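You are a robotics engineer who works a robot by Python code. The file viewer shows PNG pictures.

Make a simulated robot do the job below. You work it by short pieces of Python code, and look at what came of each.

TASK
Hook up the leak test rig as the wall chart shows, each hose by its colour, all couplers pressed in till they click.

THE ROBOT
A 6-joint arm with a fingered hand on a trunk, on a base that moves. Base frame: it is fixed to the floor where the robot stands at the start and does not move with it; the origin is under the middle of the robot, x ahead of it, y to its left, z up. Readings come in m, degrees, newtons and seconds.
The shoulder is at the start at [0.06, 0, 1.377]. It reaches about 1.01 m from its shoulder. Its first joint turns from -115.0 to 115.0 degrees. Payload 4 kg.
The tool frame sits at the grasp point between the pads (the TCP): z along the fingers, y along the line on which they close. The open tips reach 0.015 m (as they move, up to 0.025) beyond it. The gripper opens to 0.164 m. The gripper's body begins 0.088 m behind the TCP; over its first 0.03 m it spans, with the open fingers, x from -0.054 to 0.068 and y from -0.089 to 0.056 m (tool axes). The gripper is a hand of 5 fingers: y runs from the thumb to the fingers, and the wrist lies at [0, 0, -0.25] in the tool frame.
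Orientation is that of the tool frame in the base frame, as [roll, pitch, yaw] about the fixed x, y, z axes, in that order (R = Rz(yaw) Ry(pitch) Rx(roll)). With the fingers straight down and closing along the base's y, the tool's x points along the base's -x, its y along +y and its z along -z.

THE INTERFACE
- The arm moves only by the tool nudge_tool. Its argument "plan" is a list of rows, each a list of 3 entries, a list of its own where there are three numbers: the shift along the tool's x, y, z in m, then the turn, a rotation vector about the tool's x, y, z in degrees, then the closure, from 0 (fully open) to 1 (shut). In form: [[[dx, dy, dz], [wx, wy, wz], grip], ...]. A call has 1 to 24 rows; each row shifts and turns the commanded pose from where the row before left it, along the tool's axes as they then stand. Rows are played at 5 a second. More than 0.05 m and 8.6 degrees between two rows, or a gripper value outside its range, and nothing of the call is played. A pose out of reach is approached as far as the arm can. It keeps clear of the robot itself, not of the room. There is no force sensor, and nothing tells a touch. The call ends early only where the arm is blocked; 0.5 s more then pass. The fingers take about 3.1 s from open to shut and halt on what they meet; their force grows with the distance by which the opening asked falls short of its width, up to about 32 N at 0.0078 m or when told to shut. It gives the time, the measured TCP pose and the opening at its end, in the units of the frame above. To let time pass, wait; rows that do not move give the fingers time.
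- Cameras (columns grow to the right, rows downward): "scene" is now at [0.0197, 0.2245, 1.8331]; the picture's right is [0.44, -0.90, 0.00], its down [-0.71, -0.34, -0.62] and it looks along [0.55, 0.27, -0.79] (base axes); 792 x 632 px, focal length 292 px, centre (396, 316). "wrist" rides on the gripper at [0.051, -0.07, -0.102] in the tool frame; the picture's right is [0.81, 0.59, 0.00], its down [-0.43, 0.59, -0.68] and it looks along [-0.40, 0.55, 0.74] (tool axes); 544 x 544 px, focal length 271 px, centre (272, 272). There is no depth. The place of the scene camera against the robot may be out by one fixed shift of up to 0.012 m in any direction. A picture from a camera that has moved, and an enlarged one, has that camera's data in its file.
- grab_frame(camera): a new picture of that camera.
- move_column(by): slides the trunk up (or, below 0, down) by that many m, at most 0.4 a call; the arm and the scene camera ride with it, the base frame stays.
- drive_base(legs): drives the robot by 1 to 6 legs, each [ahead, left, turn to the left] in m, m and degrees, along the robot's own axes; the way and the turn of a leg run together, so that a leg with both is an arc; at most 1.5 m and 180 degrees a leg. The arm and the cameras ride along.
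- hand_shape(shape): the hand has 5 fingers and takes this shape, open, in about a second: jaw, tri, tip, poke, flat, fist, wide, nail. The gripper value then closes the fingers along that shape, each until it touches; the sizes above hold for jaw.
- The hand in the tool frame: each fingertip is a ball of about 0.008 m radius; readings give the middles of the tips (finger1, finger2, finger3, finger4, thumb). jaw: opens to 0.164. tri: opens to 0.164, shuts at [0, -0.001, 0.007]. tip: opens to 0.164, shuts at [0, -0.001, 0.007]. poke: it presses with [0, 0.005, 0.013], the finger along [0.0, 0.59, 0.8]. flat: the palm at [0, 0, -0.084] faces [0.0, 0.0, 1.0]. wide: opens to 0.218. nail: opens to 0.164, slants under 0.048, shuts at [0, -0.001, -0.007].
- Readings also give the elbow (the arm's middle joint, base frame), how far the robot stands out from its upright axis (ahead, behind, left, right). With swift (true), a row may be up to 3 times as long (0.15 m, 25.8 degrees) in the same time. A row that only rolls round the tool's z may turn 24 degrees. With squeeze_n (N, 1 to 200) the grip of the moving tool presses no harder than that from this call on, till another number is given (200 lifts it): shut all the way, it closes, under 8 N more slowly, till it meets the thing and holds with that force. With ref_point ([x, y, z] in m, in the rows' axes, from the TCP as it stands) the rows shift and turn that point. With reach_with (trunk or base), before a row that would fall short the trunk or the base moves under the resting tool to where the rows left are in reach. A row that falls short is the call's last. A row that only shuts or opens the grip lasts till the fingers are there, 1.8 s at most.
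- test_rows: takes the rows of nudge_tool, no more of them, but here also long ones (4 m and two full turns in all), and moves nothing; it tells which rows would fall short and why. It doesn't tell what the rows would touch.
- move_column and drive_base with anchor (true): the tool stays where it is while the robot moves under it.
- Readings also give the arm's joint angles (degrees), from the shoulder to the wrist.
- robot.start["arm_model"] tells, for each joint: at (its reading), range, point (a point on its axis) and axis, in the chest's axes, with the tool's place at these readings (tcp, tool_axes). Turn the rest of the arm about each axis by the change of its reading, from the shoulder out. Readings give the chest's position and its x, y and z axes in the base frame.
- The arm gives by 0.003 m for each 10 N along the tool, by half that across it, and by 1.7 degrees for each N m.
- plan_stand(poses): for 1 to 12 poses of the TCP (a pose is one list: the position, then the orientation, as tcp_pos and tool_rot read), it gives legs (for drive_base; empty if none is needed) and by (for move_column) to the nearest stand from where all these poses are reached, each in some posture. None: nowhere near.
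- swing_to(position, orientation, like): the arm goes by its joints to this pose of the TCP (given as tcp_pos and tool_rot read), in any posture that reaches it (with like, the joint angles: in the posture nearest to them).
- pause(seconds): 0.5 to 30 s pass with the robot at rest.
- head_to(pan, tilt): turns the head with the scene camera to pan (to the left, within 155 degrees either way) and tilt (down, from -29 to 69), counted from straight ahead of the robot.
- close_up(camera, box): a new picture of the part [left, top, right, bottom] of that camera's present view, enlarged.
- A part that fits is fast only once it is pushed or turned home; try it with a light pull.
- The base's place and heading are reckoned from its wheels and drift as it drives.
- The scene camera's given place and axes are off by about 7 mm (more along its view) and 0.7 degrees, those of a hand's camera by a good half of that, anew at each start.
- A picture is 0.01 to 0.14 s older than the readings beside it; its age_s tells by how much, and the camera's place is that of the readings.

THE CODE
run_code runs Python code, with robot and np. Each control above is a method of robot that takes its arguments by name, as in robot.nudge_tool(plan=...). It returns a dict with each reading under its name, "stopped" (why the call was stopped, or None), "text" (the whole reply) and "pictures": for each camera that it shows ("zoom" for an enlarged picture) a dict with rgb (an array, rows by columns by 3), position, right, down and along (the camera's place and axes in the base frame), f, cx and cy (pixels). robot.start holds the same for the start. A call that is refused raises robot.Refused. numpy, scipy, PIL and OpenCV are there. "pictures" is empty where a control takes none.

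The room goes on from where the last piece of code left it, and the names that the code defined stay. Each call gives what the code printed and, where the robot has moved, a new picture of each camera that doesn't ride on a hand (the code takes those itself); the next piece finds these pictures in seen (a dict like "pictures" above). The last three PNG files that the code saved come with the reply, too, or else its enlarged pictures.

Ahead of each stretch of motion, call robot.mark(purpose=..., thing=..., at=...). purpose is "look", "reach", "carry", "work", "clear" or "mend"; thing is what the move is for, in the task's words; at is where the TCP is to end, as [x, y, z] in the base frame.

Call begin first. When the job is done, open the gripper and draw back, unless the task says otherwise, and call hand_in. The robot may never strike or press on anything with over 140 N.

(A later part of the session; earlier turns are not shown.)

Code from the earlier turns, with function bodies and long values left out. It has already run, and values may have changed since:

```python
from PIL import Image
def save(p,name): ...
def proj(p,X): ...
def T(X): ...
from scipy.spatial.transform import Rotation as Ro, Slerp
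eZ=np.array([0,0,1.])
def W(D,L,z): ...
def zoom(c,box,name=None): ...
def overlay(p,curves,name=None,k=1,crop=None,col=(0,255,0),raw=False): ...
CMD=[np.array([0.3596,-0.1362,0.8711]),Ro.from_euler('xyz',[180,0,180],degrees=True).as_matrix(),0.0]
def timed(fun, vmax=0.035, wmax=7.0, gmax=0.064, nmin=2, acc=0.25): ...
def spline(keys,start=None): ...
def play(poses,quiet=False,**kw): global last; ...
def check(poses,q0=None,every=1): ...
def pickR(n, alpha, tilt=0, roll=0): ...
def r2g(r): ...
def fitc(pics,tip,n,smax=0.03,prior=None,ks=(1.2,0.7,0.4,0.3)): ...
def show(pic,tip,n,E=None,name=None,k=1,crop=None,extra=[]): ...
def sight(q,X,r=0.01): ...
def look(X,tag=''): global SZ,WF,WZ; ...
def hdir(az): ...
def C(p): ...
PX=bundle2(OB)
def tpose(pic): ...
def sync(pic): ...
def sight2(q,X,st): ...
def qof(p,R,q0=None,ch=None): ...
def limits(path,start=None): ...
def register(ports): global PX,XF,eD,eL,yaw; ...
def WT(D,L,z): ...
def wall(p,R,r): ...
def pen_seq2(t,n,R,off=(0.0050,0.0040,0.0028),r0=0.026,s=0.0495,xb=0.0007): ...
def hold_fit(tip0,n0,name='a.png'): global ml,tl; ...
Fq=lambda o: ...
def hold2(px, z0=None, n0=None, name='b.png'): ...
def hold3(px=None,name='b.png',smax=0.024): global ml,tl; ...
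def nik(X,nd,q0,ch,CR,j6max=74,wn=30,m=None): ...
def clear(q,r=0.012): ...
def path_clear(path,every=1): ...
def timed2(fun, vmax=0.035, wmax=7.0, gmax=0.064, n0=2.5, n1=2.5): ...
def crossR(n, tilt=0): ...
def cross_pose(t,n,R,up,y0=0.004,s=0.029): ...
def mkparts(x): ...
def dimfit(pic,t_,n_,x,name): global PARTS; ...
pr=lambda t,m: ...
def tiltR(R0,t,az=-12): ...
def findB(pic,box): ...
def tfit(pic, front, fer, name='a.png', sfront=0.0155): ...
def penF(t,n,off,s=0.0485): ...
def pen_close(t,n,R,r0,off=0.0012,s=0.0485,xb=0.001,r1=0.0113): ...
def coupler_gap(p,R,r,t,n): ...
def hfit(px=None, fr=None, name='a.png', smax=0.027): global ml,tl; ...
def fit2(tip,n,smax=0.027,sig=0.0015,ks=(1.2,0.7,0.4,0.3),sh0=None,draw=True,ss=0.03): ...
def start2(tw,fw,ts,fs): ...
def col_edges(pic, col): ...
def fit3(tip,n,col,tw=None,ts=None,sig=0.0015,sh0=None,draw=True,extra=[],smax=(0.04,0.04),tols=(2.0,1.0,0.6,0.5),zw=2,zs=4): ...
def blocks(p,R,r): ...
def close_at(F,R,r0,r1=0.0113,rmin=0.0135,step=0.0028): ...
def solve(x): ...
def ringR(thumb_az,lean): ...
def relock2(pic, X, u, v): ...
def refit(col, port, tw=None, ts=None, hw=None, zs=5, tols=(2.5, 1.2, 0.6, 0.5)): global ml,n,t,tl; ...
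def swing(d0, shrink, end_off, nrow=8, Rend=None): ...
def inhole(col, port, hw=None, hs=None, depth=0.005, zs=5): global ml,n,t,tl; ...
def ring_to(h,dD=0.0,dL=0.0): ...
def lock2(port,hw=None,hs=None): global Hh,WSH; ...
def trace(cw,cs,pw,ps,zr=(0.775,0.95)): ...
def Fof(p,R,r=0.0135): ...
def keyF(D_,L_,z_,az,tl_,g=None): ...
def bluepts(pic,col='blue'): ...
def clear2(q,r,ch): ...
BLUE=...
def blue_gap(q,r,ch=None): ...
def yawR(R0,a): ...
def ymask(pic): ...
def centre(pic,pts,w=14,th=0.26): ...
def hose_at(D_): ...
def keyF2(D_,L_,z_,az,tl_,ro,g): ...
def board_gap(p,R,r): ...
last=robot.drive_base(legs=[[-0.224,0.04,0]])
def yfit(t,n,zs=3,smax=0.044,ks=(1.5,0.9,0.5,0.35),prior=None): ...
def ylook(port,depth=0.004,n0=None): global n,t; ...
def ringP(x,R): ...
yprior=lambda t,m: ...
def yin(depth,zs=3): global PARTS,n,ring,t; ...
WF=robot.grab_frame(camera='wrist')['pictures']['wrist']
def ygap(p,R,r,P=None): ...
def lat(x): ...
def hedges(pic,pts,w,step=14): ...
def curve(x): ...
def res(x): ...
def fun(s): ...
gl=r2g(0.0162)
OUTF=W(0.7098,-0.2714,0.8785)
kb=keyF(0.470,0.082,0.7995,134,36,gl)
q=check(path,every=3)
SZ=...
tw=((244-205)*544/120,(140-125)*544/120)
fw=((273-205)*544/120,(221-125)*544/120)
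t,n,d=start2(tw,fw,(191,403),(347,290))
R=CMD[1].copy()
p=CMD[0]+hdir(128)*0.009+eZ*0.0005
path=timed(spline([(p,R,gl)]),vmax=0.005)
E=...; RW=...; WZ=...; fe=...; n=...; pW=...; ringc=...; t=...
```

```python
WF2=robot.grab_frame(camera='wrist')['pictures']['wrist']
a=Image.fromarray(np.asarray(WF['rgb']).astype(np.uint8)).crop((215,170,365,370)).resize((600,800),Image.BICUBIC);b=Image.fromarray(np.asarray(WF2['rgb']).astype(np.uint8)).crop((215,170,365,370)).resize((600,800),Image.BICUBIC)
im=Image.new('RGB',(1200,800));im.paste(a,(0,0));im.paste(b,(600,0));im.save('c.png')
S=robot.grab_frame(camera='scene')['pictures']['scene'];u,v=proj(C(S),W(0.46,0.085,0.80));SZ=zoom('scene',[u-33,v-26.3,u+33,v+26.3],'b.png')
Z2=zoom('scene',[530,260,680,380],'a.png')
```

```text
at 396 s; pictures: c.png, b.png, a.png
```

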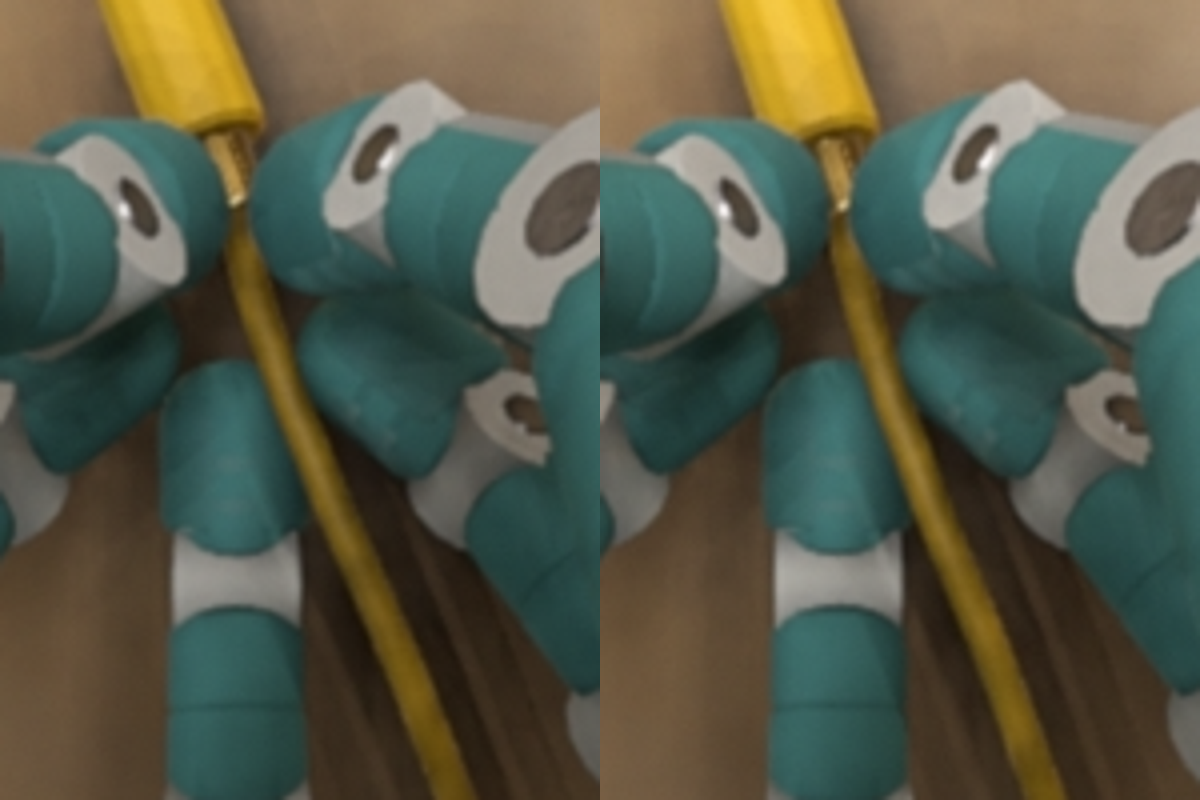

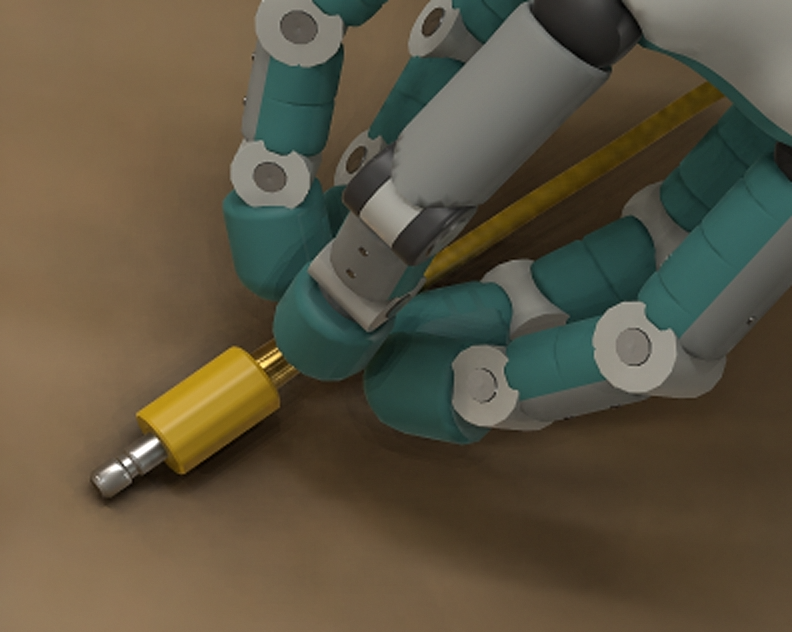

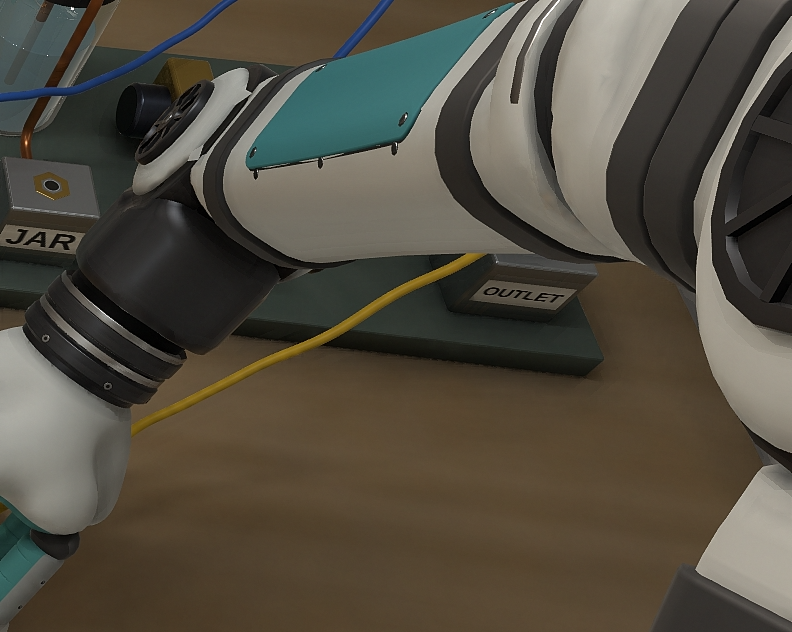

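```python
R=CMD[1].copy();p=CMD[0]+hdir(128)*0.009-eZ*0.0035
path=timed(spline([(p,R,gl)]),vmax=0.005)
print(wall(p,R,0.016))
if limits(path):
    play(path)
    WZ=zoom('wrist',[205,150,335,280],'a.png')
    pW,RW=tpose(WZ);ringc=pW+RW@np.mean(last['fingertips'],0)
    t,n,E=fitc([WZ],t+hdir(128)*0.004,n,smax=0.04,ks=(4,3,2,1.2,0.7,0.4));show(WZ,t,n,E[0],'a.png',2);fe=t-n*0.052
    print('tip',T(t),'axis',T(n),'ferrule-ring tool',np.round(RW.T@(fe-ringc)*1000,1),'along',round((fe-ringc)@n*1000,1),'dist OUTLET',np.linalg.norm(ringc-OUTF))
    S=robot.grab_frame(camera='scene')['pictures']['scene'];u,v=proj(C(S),W(0.46,0.085,0.80));SZ=zoom('scene',[u-33,v-26.3,u+33,v+26.3],'b.png')
    Z2=zoom('scene',[530,260,680,380],'c.png')
```

```text
(np.float64(423.1), np.float64(7.0))
rows 5 0.003 0.0
t 397.5 tcp [0.4544 0.0975 0.8083] err mm [-0.7 -1.5 -0.3] deg [-0.3   0.22 -0.21] gap 0.0165 q [-5.6, 33.0, 0.0, 108.7, 21.3, 69.8, 22.2] chest [-0.0295, 0.0977, 1.0311]
 tips r [16.4 16.9 16.3 16.4 16.4] z [7.4 6.5 7.5 6.2 7.1] az [ -18.   55.  127. -163.  -90.]
tip [0.4233 0.1509 0.7818] axis [-0.5643  0.7714 -0.294 ] ferrule-ring tool [ 6.7 -2.7  8.4] along 9.2 dist OUTLET 0.4588761627722707
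at 398 s; pictures: scene, a.png, b.png, c.png
```

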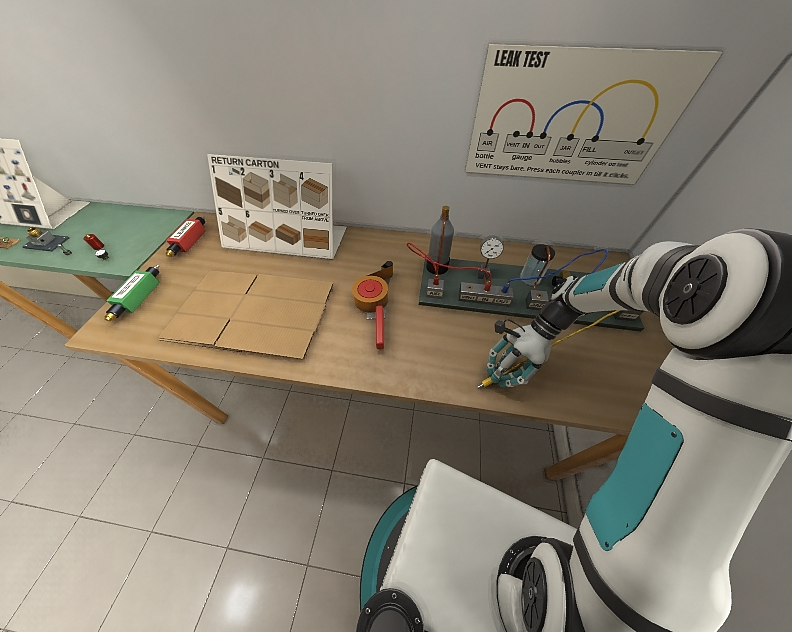

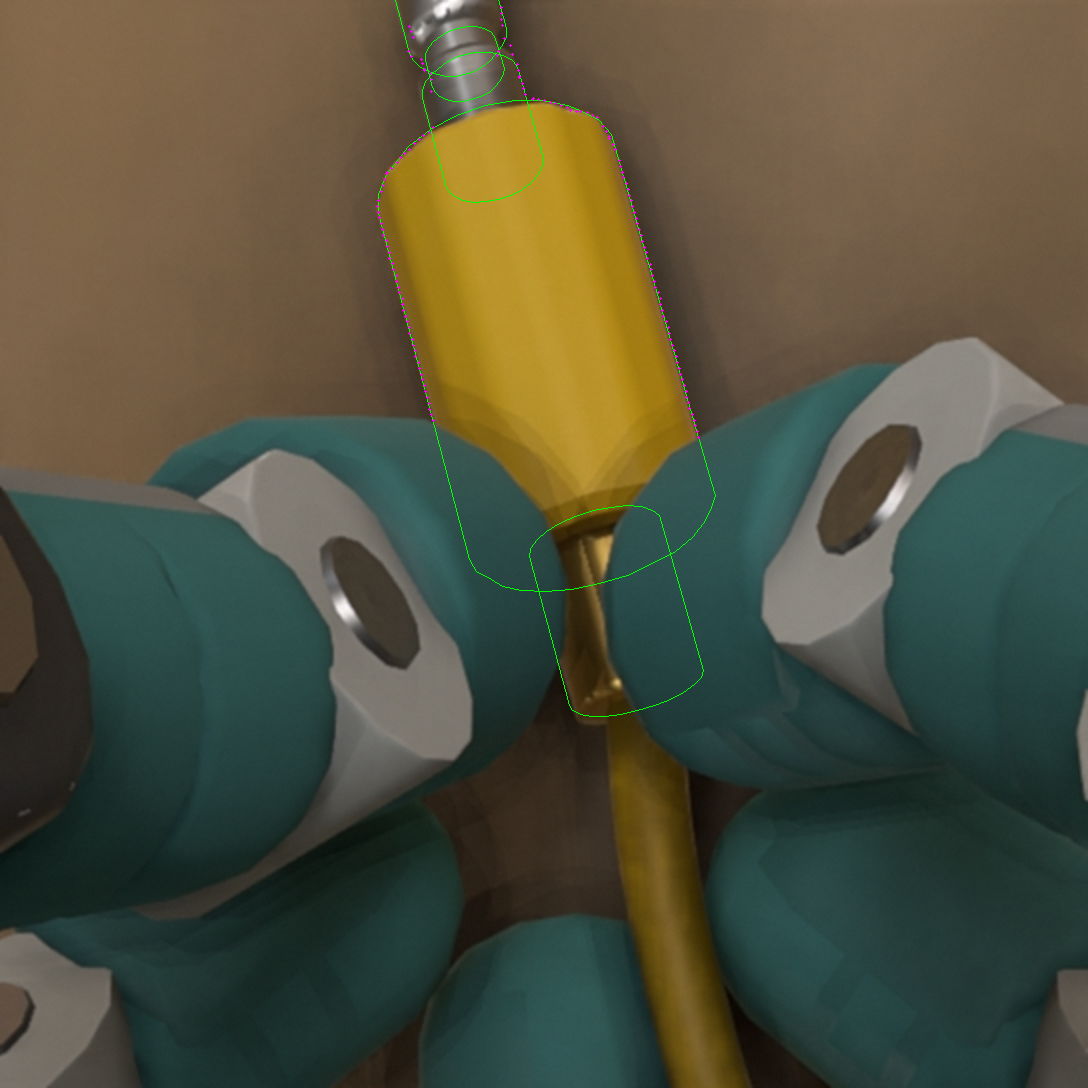

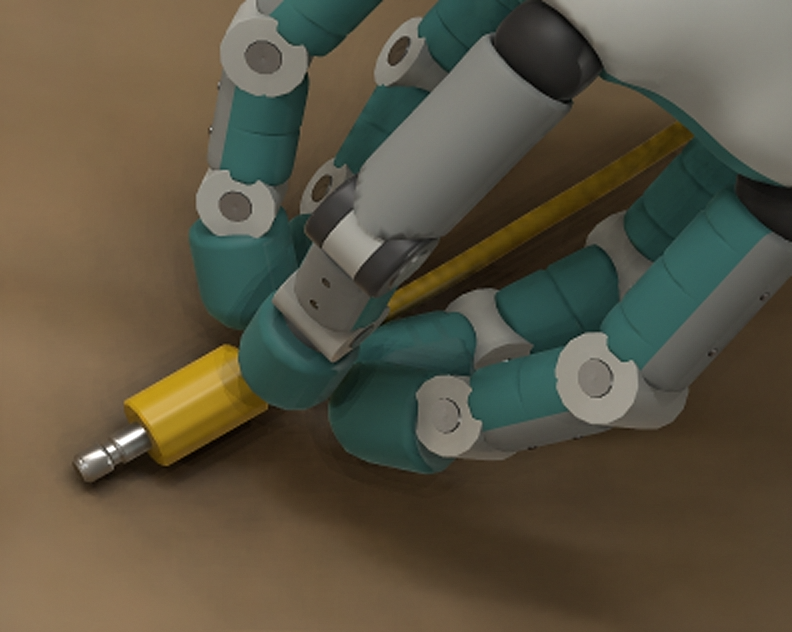

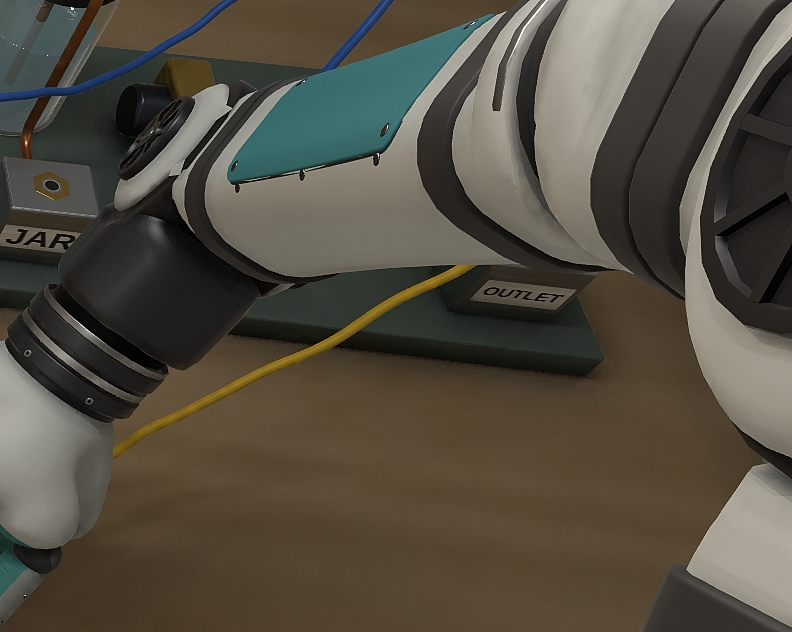

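```python
R=CMD[1].copy();p=CMD[0]+R@np.array([0.0008,0.0022,0.0])
path=[(p,R,r2g(0.0113)),(p,R,r2g(0.0113))]
if limits(path):
    robot.mark(purpose='reach',thing='yellow hose, free coupler',at=[float(x) for x in p])
    play(path,squeeze_n=7)
    WZ=zoom('wrist',[205,150,335,280],'a.png')
    pW,RW=tpose(WZ);ringc=pW+RW@np.mean(last['fingertips'],0)
    S=robot.grab_frame(camera='scene')['pictures']['scene'];u,v=proj(C(S),W(0.46,0.085,0.80));SZ=zoom('scene',[u-33,v-26.3,u+33,v+26.3],'b.png')
    WZ2=zoom('wrist',[215,205,335,325],'c.png')
```

```text
rows 2 0.002 0.0
t 398.7 tcp [0.4576 0.0976 0.8058] err mm [ 0.7 -0.7 -1.5] deg [-0.3   0.22 -0.21] gap 0.0096 q [-5.7, 33.5, 0.0, 108.3, 21.4, 69.8, 22.3] chest [-0.0295, 0.0977, 1.0311]
 tips r [12.3 13.5 12.9 12.2 11.3] z [6.1 6.2 5.9 5.3 6.8] az [ -19.   53.  129. -155.  -91.]
at 399 s; pictures: scene, a.png, b.png, c.png
```

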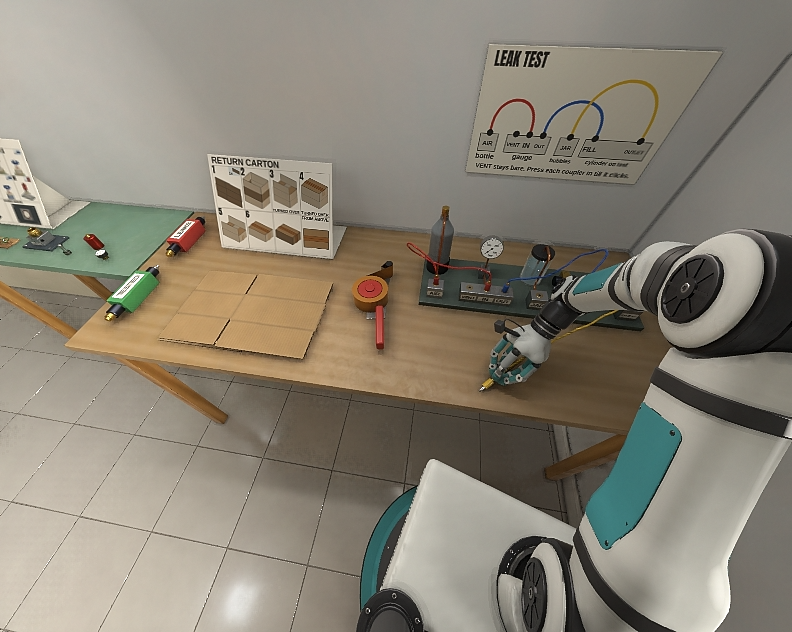

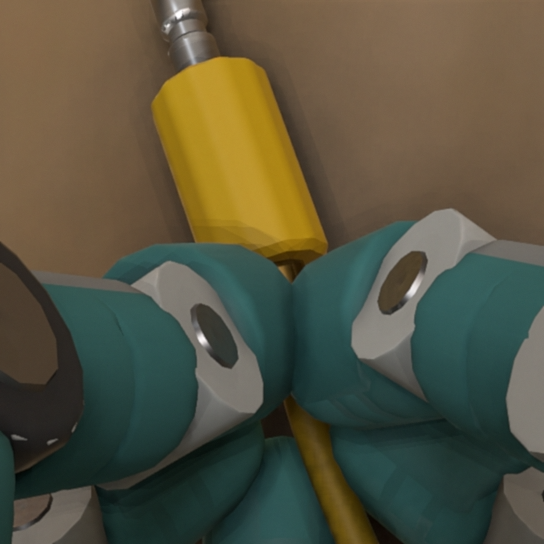

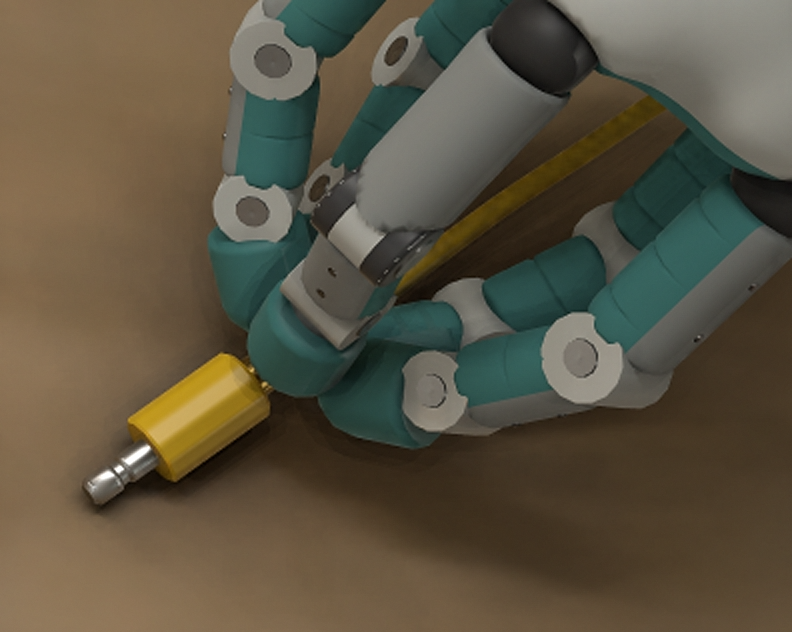

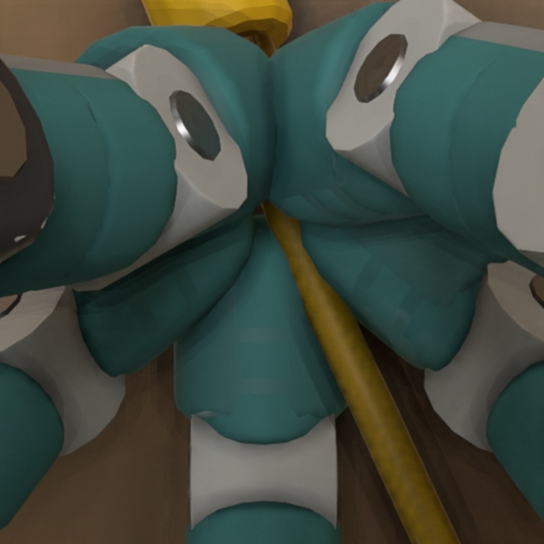

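```python
print(BLUE,T(PX['JAR']))
Hh=PX['JAR'].copy()
for az in (85,95,105,115,125,135,145):
    out=[]
    for h in (0.086,0.058,0.036):
        R=ringR(az,0);p=Hh+eZ*h-R@np.array([0,0,0.0065]);q=qof(p,R,np.array([5,45,0,70,0,70,40.]));out.append((blue_gap(q,0.012),min(clear(q).values()),round(sight(q,Hh+eZ*0.01)*1000)))
    print(az,np.round(q),out)
print(T(ringR(120,0)[:,1]),T(pickR(hdir(120),-90,0)[:,1]))
S=robot.grab_frame(camera='scene')['pictures']['scene'];Z2=zoom('scene',[490,230,630,342],'c.png')
overlay(Z2,[np.array([W(*b) for b in BLUE])],None,1,None,col=(255,0,255)).save('c.png')
```

```text
[(0.709, -0.111, 0.88), (0.729, -0.128, 0.952), (0.762, -0.148, 0.974), (0.793, -0.154, 0.958), (0.819, -0.127, 0.914), (0.8, -0.095, 0.885), (0.766, -0.049, 0.878), (0.74, -0.01, 0.885), (0.712, 0.06, 0.903)] [ 0.7093 -0.0202  0.8424]
85 [-7. 44.  0. 69.  0. 67. 86.] [(35, 26, 37), (12, 16, 16), (-6, 16, 0)]
95 [-7. 44.  0. 69.  0. 67. 76.] [(34, 31, 38), (11, 22, 17), (-7, 22, 2)]
105 [-7. 44.  0. 69.  0. 67. 66.] [(34, 36, 40), (11, 30, 20), (-8, 30, 5)]
115 [-7. 44.  0. 69.  0. 67. 56.] [(34, 33, 42), (11, 24, 21), (-7, 24, 6)]
125 [-7. 44.  0. 69.  0. 67. 46.] [(34, 27, 40), (11, 18, 21), (-6, 18, 5)]
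135 [-7. 44.  0. 69.  0. 67. 36.] [(34, 24, 38), (11, 13, 18), (-4, 13, 3)]
145 [-7. 44.  0. 69.  0. 67. 26.] [(35, 23, 37), (12, 12, 16), (-4, 12, 0)]
[ 0.5   -0.866  0.   ] [ 0.5   -0.866  0.   ]
at 399 s; pictures: c.png
```

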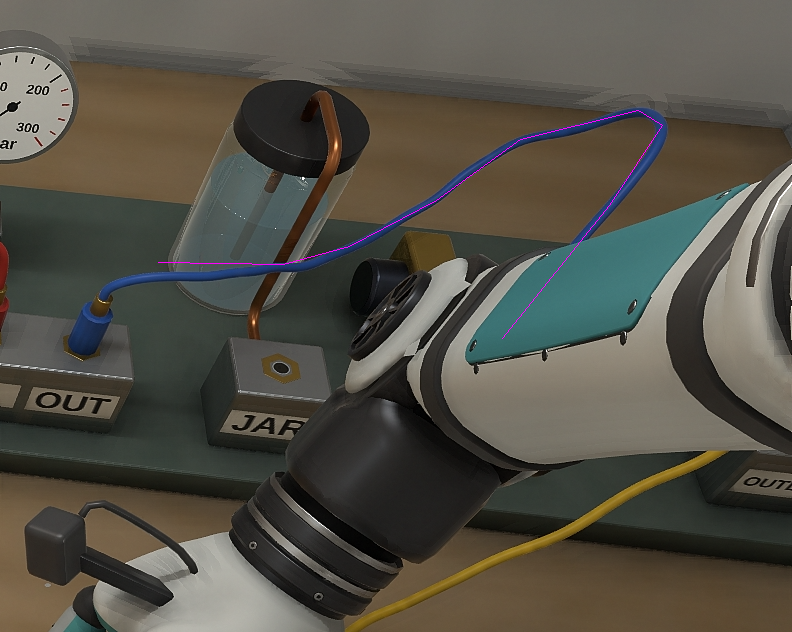

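```python
gp=r2g(0.0113)
def keyR(D_,L_,z_,az,tl_):
    R=pickR(hdir(az),-90,tl_);return (W(D_,L_,z_)-R@np.array([0,0,0.0065]),R,gp)
ks=[keyR(0.472,0.083,0.835,132,32),keyR(0.545,0.040,0.905,126,15),keyR(0.635,-0.008,0.937,118,3),keyR(0.700,-0.034,0.934,115,0)]
path=timed(spline(ks),vmax=0.02,wmax=4.5)
q=check(path,every=3);path_clear(path);print(blue_gap(q,0.012),max(np.linalg.norm(p-OUTF) for p,R,g in path),np.linalg.norm(CMD[0]-OUTF))
if limits(path):
    robot.mark(purpose='carry',thing='yellow hose coupler to JAR',at=[float(x) for x in Hh+eZ*0.065])
    play(path)
    look(Hh+eZ*0.035)
```

```text
0 [0.4582 0.0965 0.8108] [ -6.  33. 108.  21.  70.  23.] 0.0 0.96
3 [0.4815 0.0752 0.8506] [ -5.  28. 106.  18.  71.  27.] 0.0 0.96
6 [0.519  0.0533 0.8914] [ -5.  24. 103.  14.  70.  34.] 0.0 0.96
9 [0.5641 0.0285 0.9211] [-6. 24. 97.  9. 69. 41.] 0.0 0.96
12 [0.6135 0.0018 0.9408] [-6. 27. 88.  5. 69. 48.] 0.0 0.96
15 [ 0.668  -0.0221  0.9431] [-6. 35. 76.  1. 70. 53.] 0.0 0.96
18 [ 0.7    -0.034   0.9405] [-6. 40. 68.  0. 72. 55.] 0.0 0.96
least clearance mm {'bottle': 206, 'gauge': 110, 'jar': 71, 'cyl': 113, 'AIR': 231, 'IN': 118, 'pipe': 47, 'back': 279, 'right': 312}
48 0.45081652689914065 0.4535638505086153
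rows 19 0.02 3.33
t 403.4 tcp [ 0.6981 -0.0362  0.9434] err mm [-1.9 -2.2  2.9] deg [ 0.    0.2  -0.14] gap 0.0058 q [-5.4, 39.2, 0.0, 68.5, 0.2, 72.1, 54.1] chest [-0.0289, 0.0977, 1.0311]
 tips r [12.9 11.3 12.1 12.7 12.1] z [6.9 7.4 6.8 6.2 7. ] az [ -19.   52.  129. -161.  -92.]
at 404 s; pictures: scene, a.png, b.png, c.png
```

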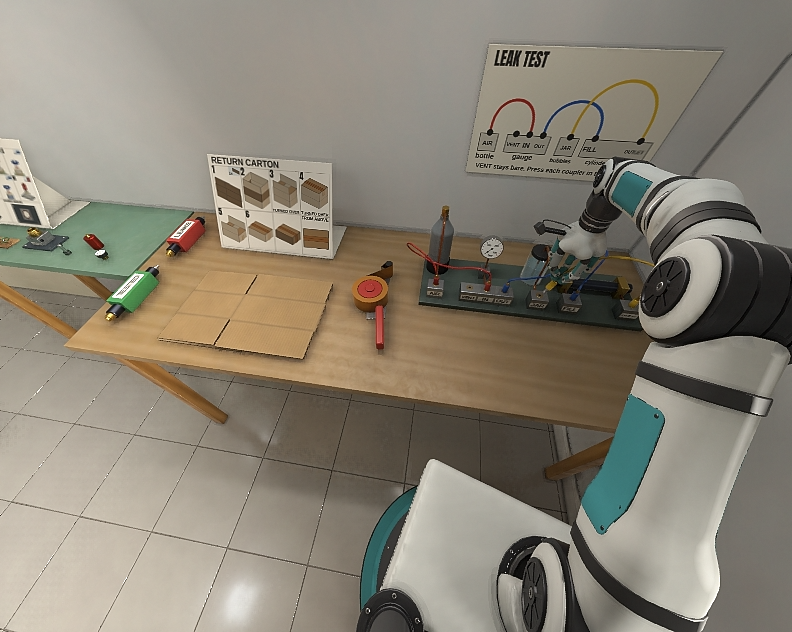

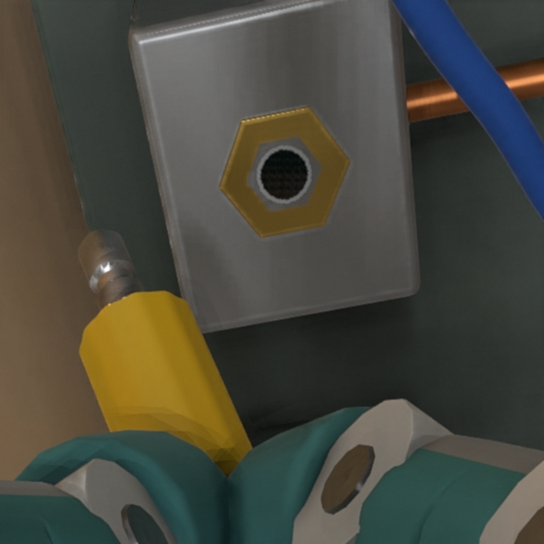

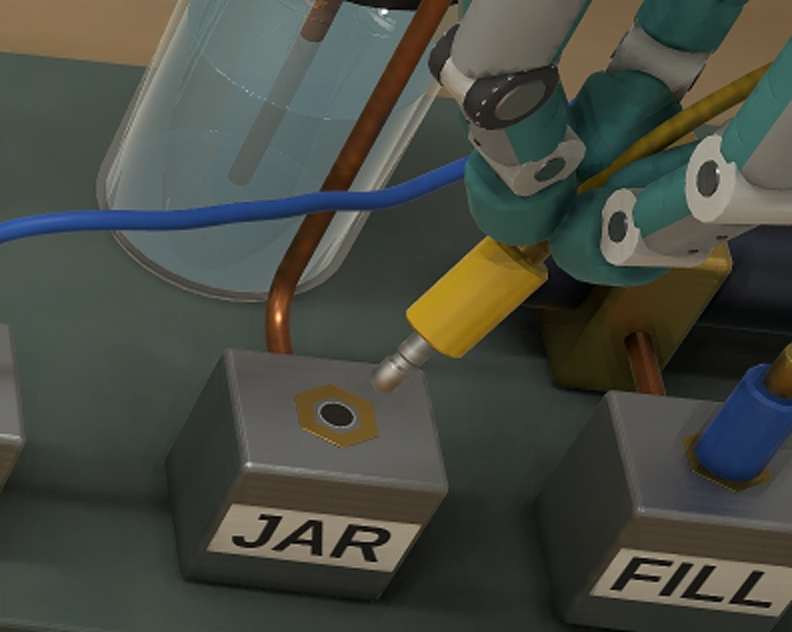

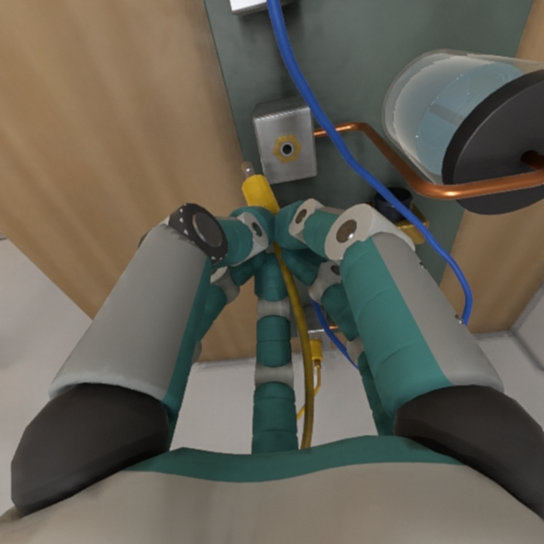

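```python
lock2('JAR',(285,175),(336,414));sync(WZ)
t,n,d=start2((101,240),(212,462),(381,386),(538,250));print(T(t-Hh)*1000,T(n),T(d)*1000)
t,n=yfit(t,n,ks=(3,2,1.2,0.6,0.4))
ring=CMD[0]+CMD[1]@np.mean(last['fingertips'],0);print('ring-hole',T(ring-Hh)*1000,'ring-tip',np.linalg.norm(ring-t),'ferrule-ring',T(t-n*0.052-ring)*1000)
```

```text
[ 0.1 -0.1 -0.1] 72 [-3.2  1.   0.6] 72 
sync shift mm [-4.4 -2.7  2.3] cam-vs-reading [-2.5 -0.5 -0.6] [ 0.11 -0.19 -0.02]
[-24.8   8.6  36.7] [-0.2845  0.4641 -0.8388] [-0.2 -1.1  0.4]
tip-hole [-25.1   8.5  37.3] ball-hole [-24.3   7.1  40. ] axis [-0.2502  0.4539 -0.8552] tilt 31.2 [165, 151]
ring-hole [-14.  -16.1  93.6] ring-tip 0.06247287182963887 ferrule-ring [  1.9   1.  -11.9]
at 404 s; pictures: a.png, b.png
```

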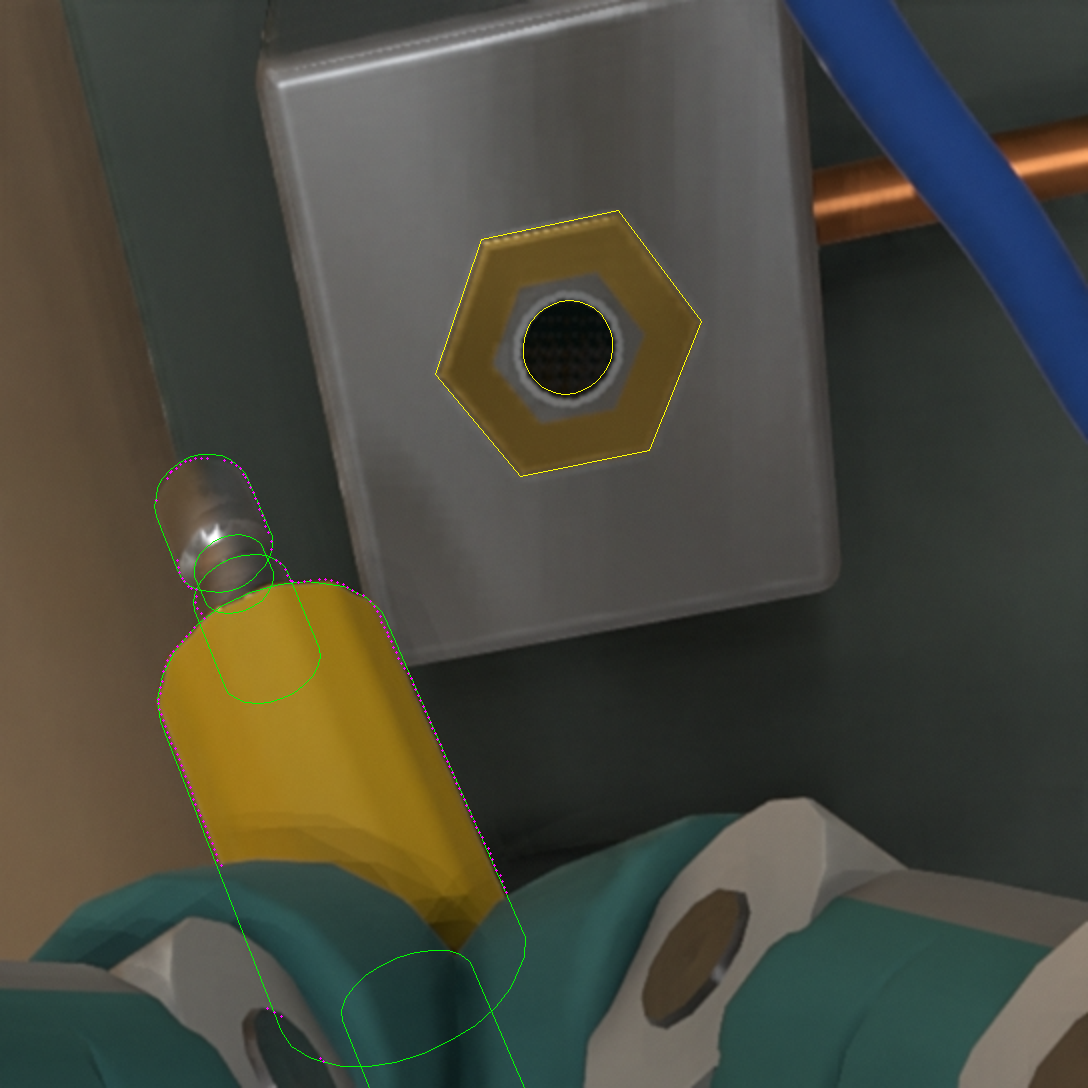

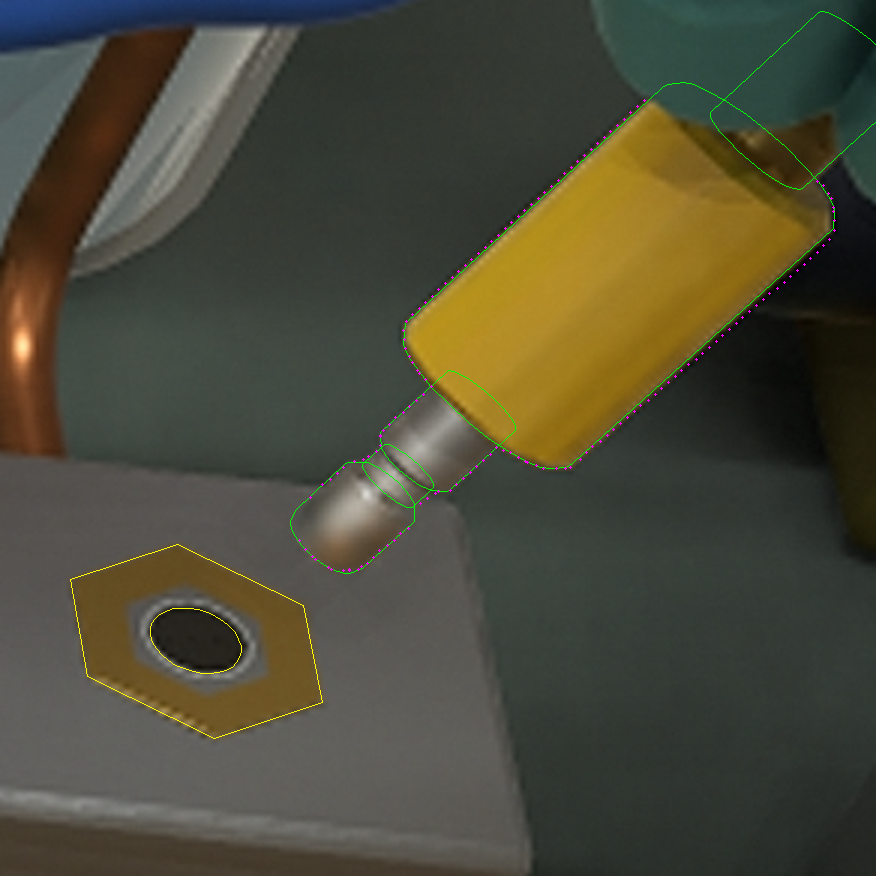

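```python
ax=np.cross(-eZ,hdir(117));dR=Ro.from_rotvec(ax*np.radians(-10)).as_matrix();dR8=Ro.from_rotvec(ax*np.radians(-8.5)).as_matrix()
ball=t-n*0.0032;vb=dR8@(ball-ring);n_pred=dR8@n
R=dR@CMD[1];ring_new=Hh+eZ*0.009-vb;p=ring_new-R@np.mean(last['fingertips'],0)
path=timed(spline([(p,R,gp)]),vmax=0.009,wmax=3)
q=check(path,every=3);print(clear(q),blue_gap(q,0.012),sight(q,Hh+eZ*0.01),T(ring_new-Hh)*1000,np.degrees(np.arccos(-n_pred[2])))
if limits(path):
    play(path)
    look(Hh+eZ*0.016);save(WZ,'c.png')
```

```text
0 [ 0.6965 -0.0366  0.9416] [-6. 39. 69. -0. 71. 54.] 0.0 0.96
3 [ 0.7079 -0.0359  0.9257] [-8. 39. 71. -5. 66. 58.] 0.0 0.96
6 [ 0.7157 -0.0354  0.915 ] [-9. 39. 73. -9. 62. 62.] 0.0 0.96
{'bottle': 183, 'gauge': 88, 'jar': 49, 'cyl': 89, 'AIR': 212, 'IN': 105, 'pipe': 29, 'back': 266, 'right': 316} 20 0.030654234422673808 [  6.6 -15.9  65.7] 22.72375464480838
rows 7 0.008 2.22
t 405.2 tcp [ 0.7186 -0.0307  0.9133] err mm [ 2.9  4.7 -1.7] deg [ 0.13  0.05 -0.09] gap 0.0063 q [-9.1, 39.8, 0.0, 72.4, -9.1, 62.3, 61.7] chest [-0.029, 0.0979, 1.0311]
 tips r [12.9 11.5 11.5 12.7 12.1] z [6.9 5.9 5.9 6.2 7. ] az [ -19.   51.  129. -161.  -92.]
at 405 s; pictures: scene, a.png, b.png, c.png
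```

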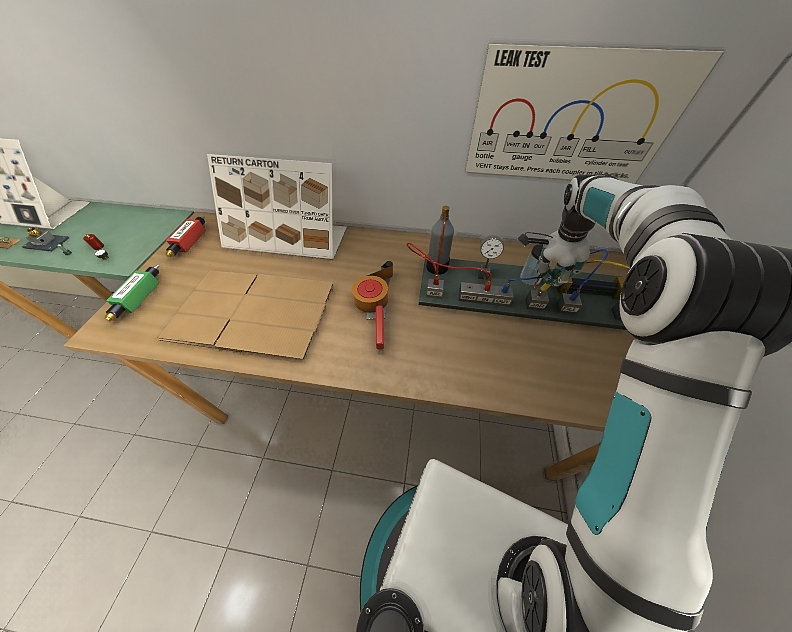

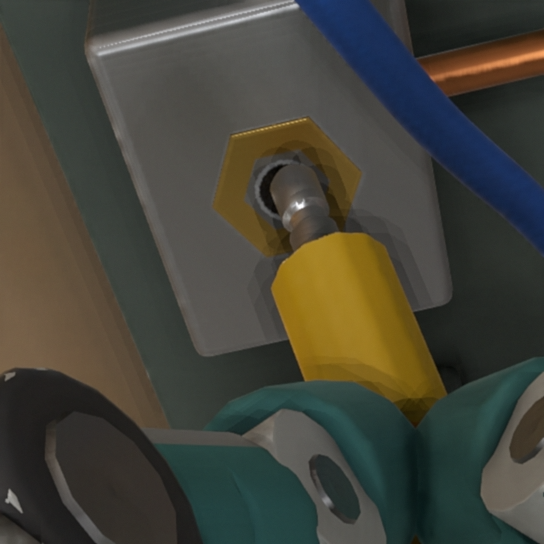

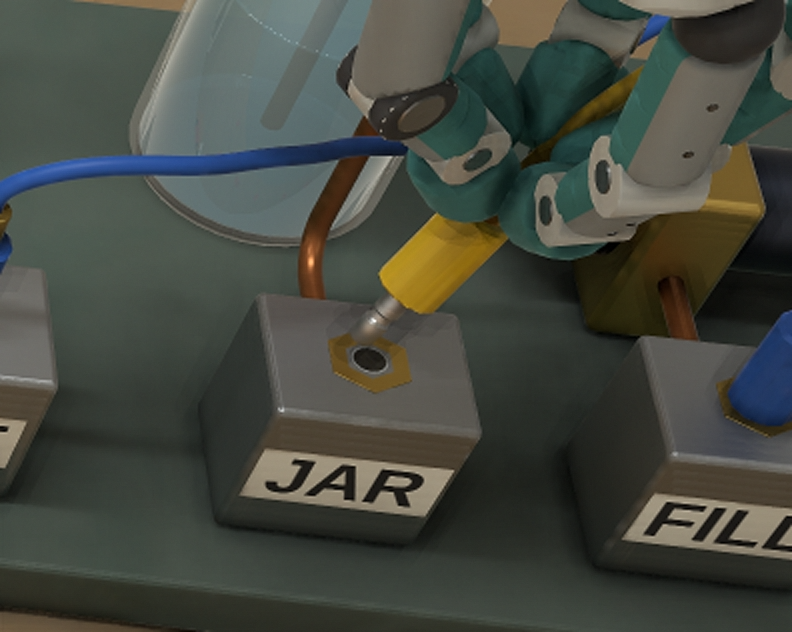

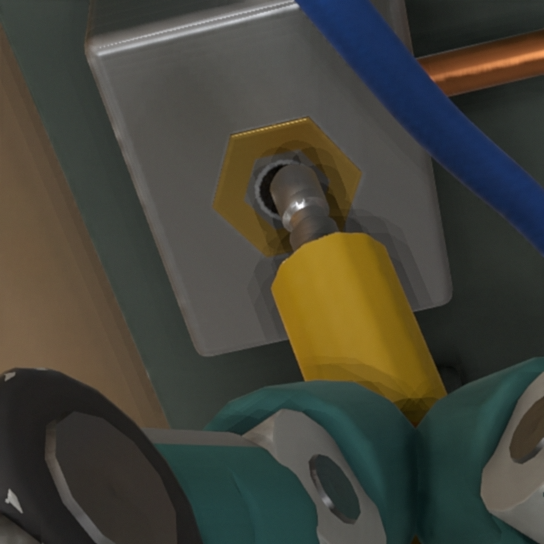

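```python
lock2('JAR',(287,189),(370,360));sync(WZ)
t,n,d=start2((290,172),(410,420),(365,335),(500,215));print(T(t-Hh)*1000,T(n),T(d)*1000)
t,n=yfit(t,n_pred,ks=(3,2,1.2,0.6,0.4))
ring=CMD[0]+CMD[1]@np.mean(last['fingertips'],0);print('ring-hole',T(ring-Hh)*1000,'ring-tip',np.linalg.norm(ring-t),'ferrule-ring',T(t-n*0.052-ring)*1000)
```

```text
[ 0.1 -0.1 -0. ] 62 [-2.7  2.   0.6] 62 
sync shift mm [ 0.2  2.  -1.4] cam-vs-reading [-2.7 -2.7  0.2] [0.08 0.12 0.07]
[1.5 5.4 5.9] [-0.2391  0.4608 -0.8547] [ 0. -2.  1.]
tip-hole [1.4 4.5 5.5] ball-hole [2.  3.4 8.4] axis [-0.1735  0.3605 -0.9165] tilt 23.6 [179, 117]
ring-hole [  6.9 -13.6  64.8] ring-tip 0.06223341807359061 ferrule-ring [  3.5  -0.6 -11.6]
at 405 s; pictures: a.png, b.png
```

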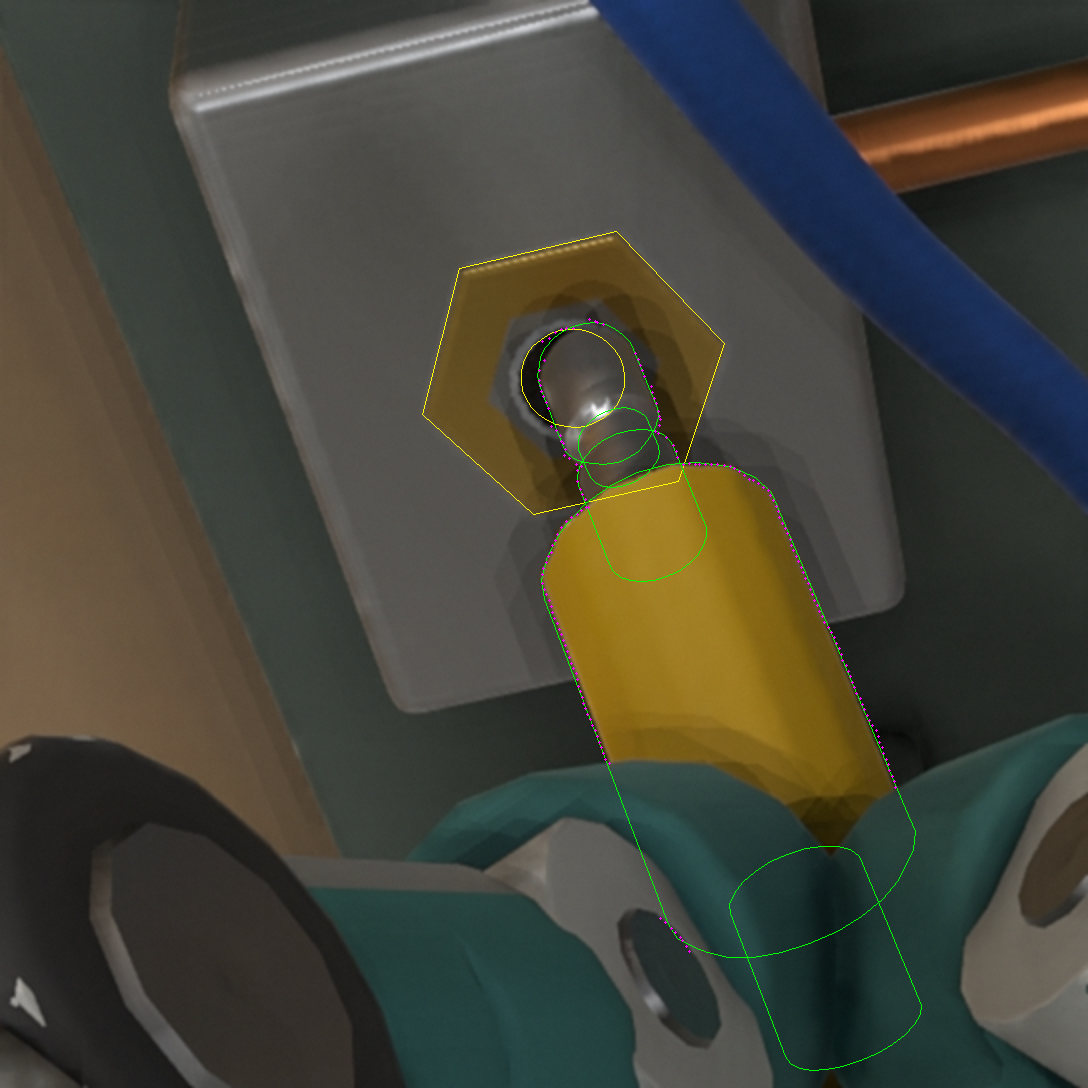

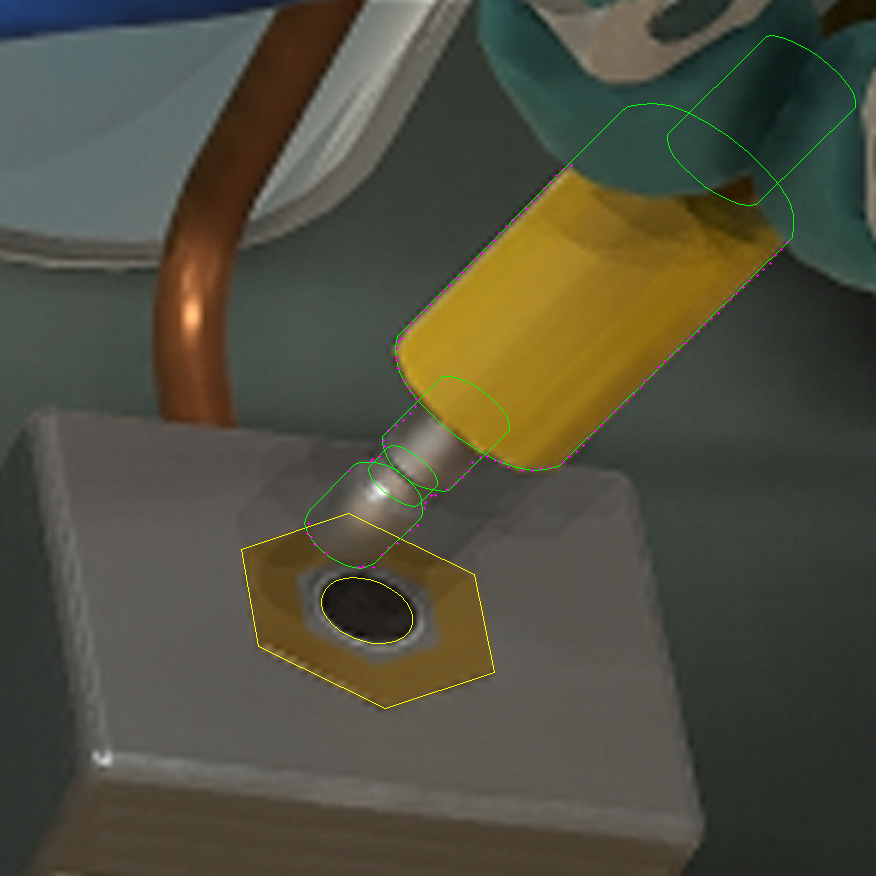

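```python
d0=W(-0.0018,-0.0038,-0.0076);p0=CMD[0].copy();R=CMD[1].copy()
path=[(p0+W(-0.0009,-0.0019,-0.001),R,gp),(p0+W(-0.0018,-0.0038,-0.003),R,gp),(p0+W(-0.0018,-0.0038,-0.0055),R,gp),(p0+d0,R,gp)]
robot.mark(purpose='work',thing='yellow coupler into JAR',at=[float(x) for x in Hh+eZ*0.0425])
play(path)
look(Hh+eZ*0.016);save(WZ,'c.png')
c=C(WZ);p0_,R0_=tpose(WZ);hw=proj(c,p0_+R0_@(CMD[1].T@(PX['JAR']-CMD[0])));print(hw)
lock2('JAR',hw);sv=[CMD[0].copy(),CMD[1].copy()];sync(WZ)
t,n=yfit(t+d0,n,ks=(3,2,1.2,0.6,0.4))
ring=CMD[0]+CMD[1]@np.mean(last['fingertips'],0);print('ring-hole',T(ring-Hh)*1000,'ring-tip',np.linalg.norm(ring-t),'ferrule-ring',T(t-n*0.052-ring)*1000)
```

```text
t 406.5 tcp [ 0.7146 -0.0373  0.9069] err mm [ 0.5 -0.1  1. ] deg [ 0.09  0.07 -0.02] gap 0.006 q [-8.6, 39.9, 0.0, 73.2, -9.0, 61.4, 61.3] chest [-0.029, 0.0978, 1.0311]
 tips r [12.9 10.6 11.2 12.7 12.1] z [6.9 7.8 7.1 6.2 7. ] az [ -19.   49.  123. -161.  -92.]
[289.40071803 200.53241243]
[ 0.1 -0.1 -0.1] 64 [-2.9  1.9  0.5] 62 
sync shift mm [-0.1 -0.9  1.6] cam-vs-reading [-0.6 -0.8  0.6] [0.04 0.09 0.04]
tip-hole [-0.6  0.5 -1.3] ball-hole [ 0.  -0.7  1.6] axis [-0.176   0.3838 -0.9065] tilt 25.0 [184, 126]
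ring-hole [  5.1 -18.3  58.2] ring-tip 0.06259397515252409 ferrule-ring [  3.5  -1.1 -12.3]
at 406 s; pictures: scene, c.png, a.png, b.png
```

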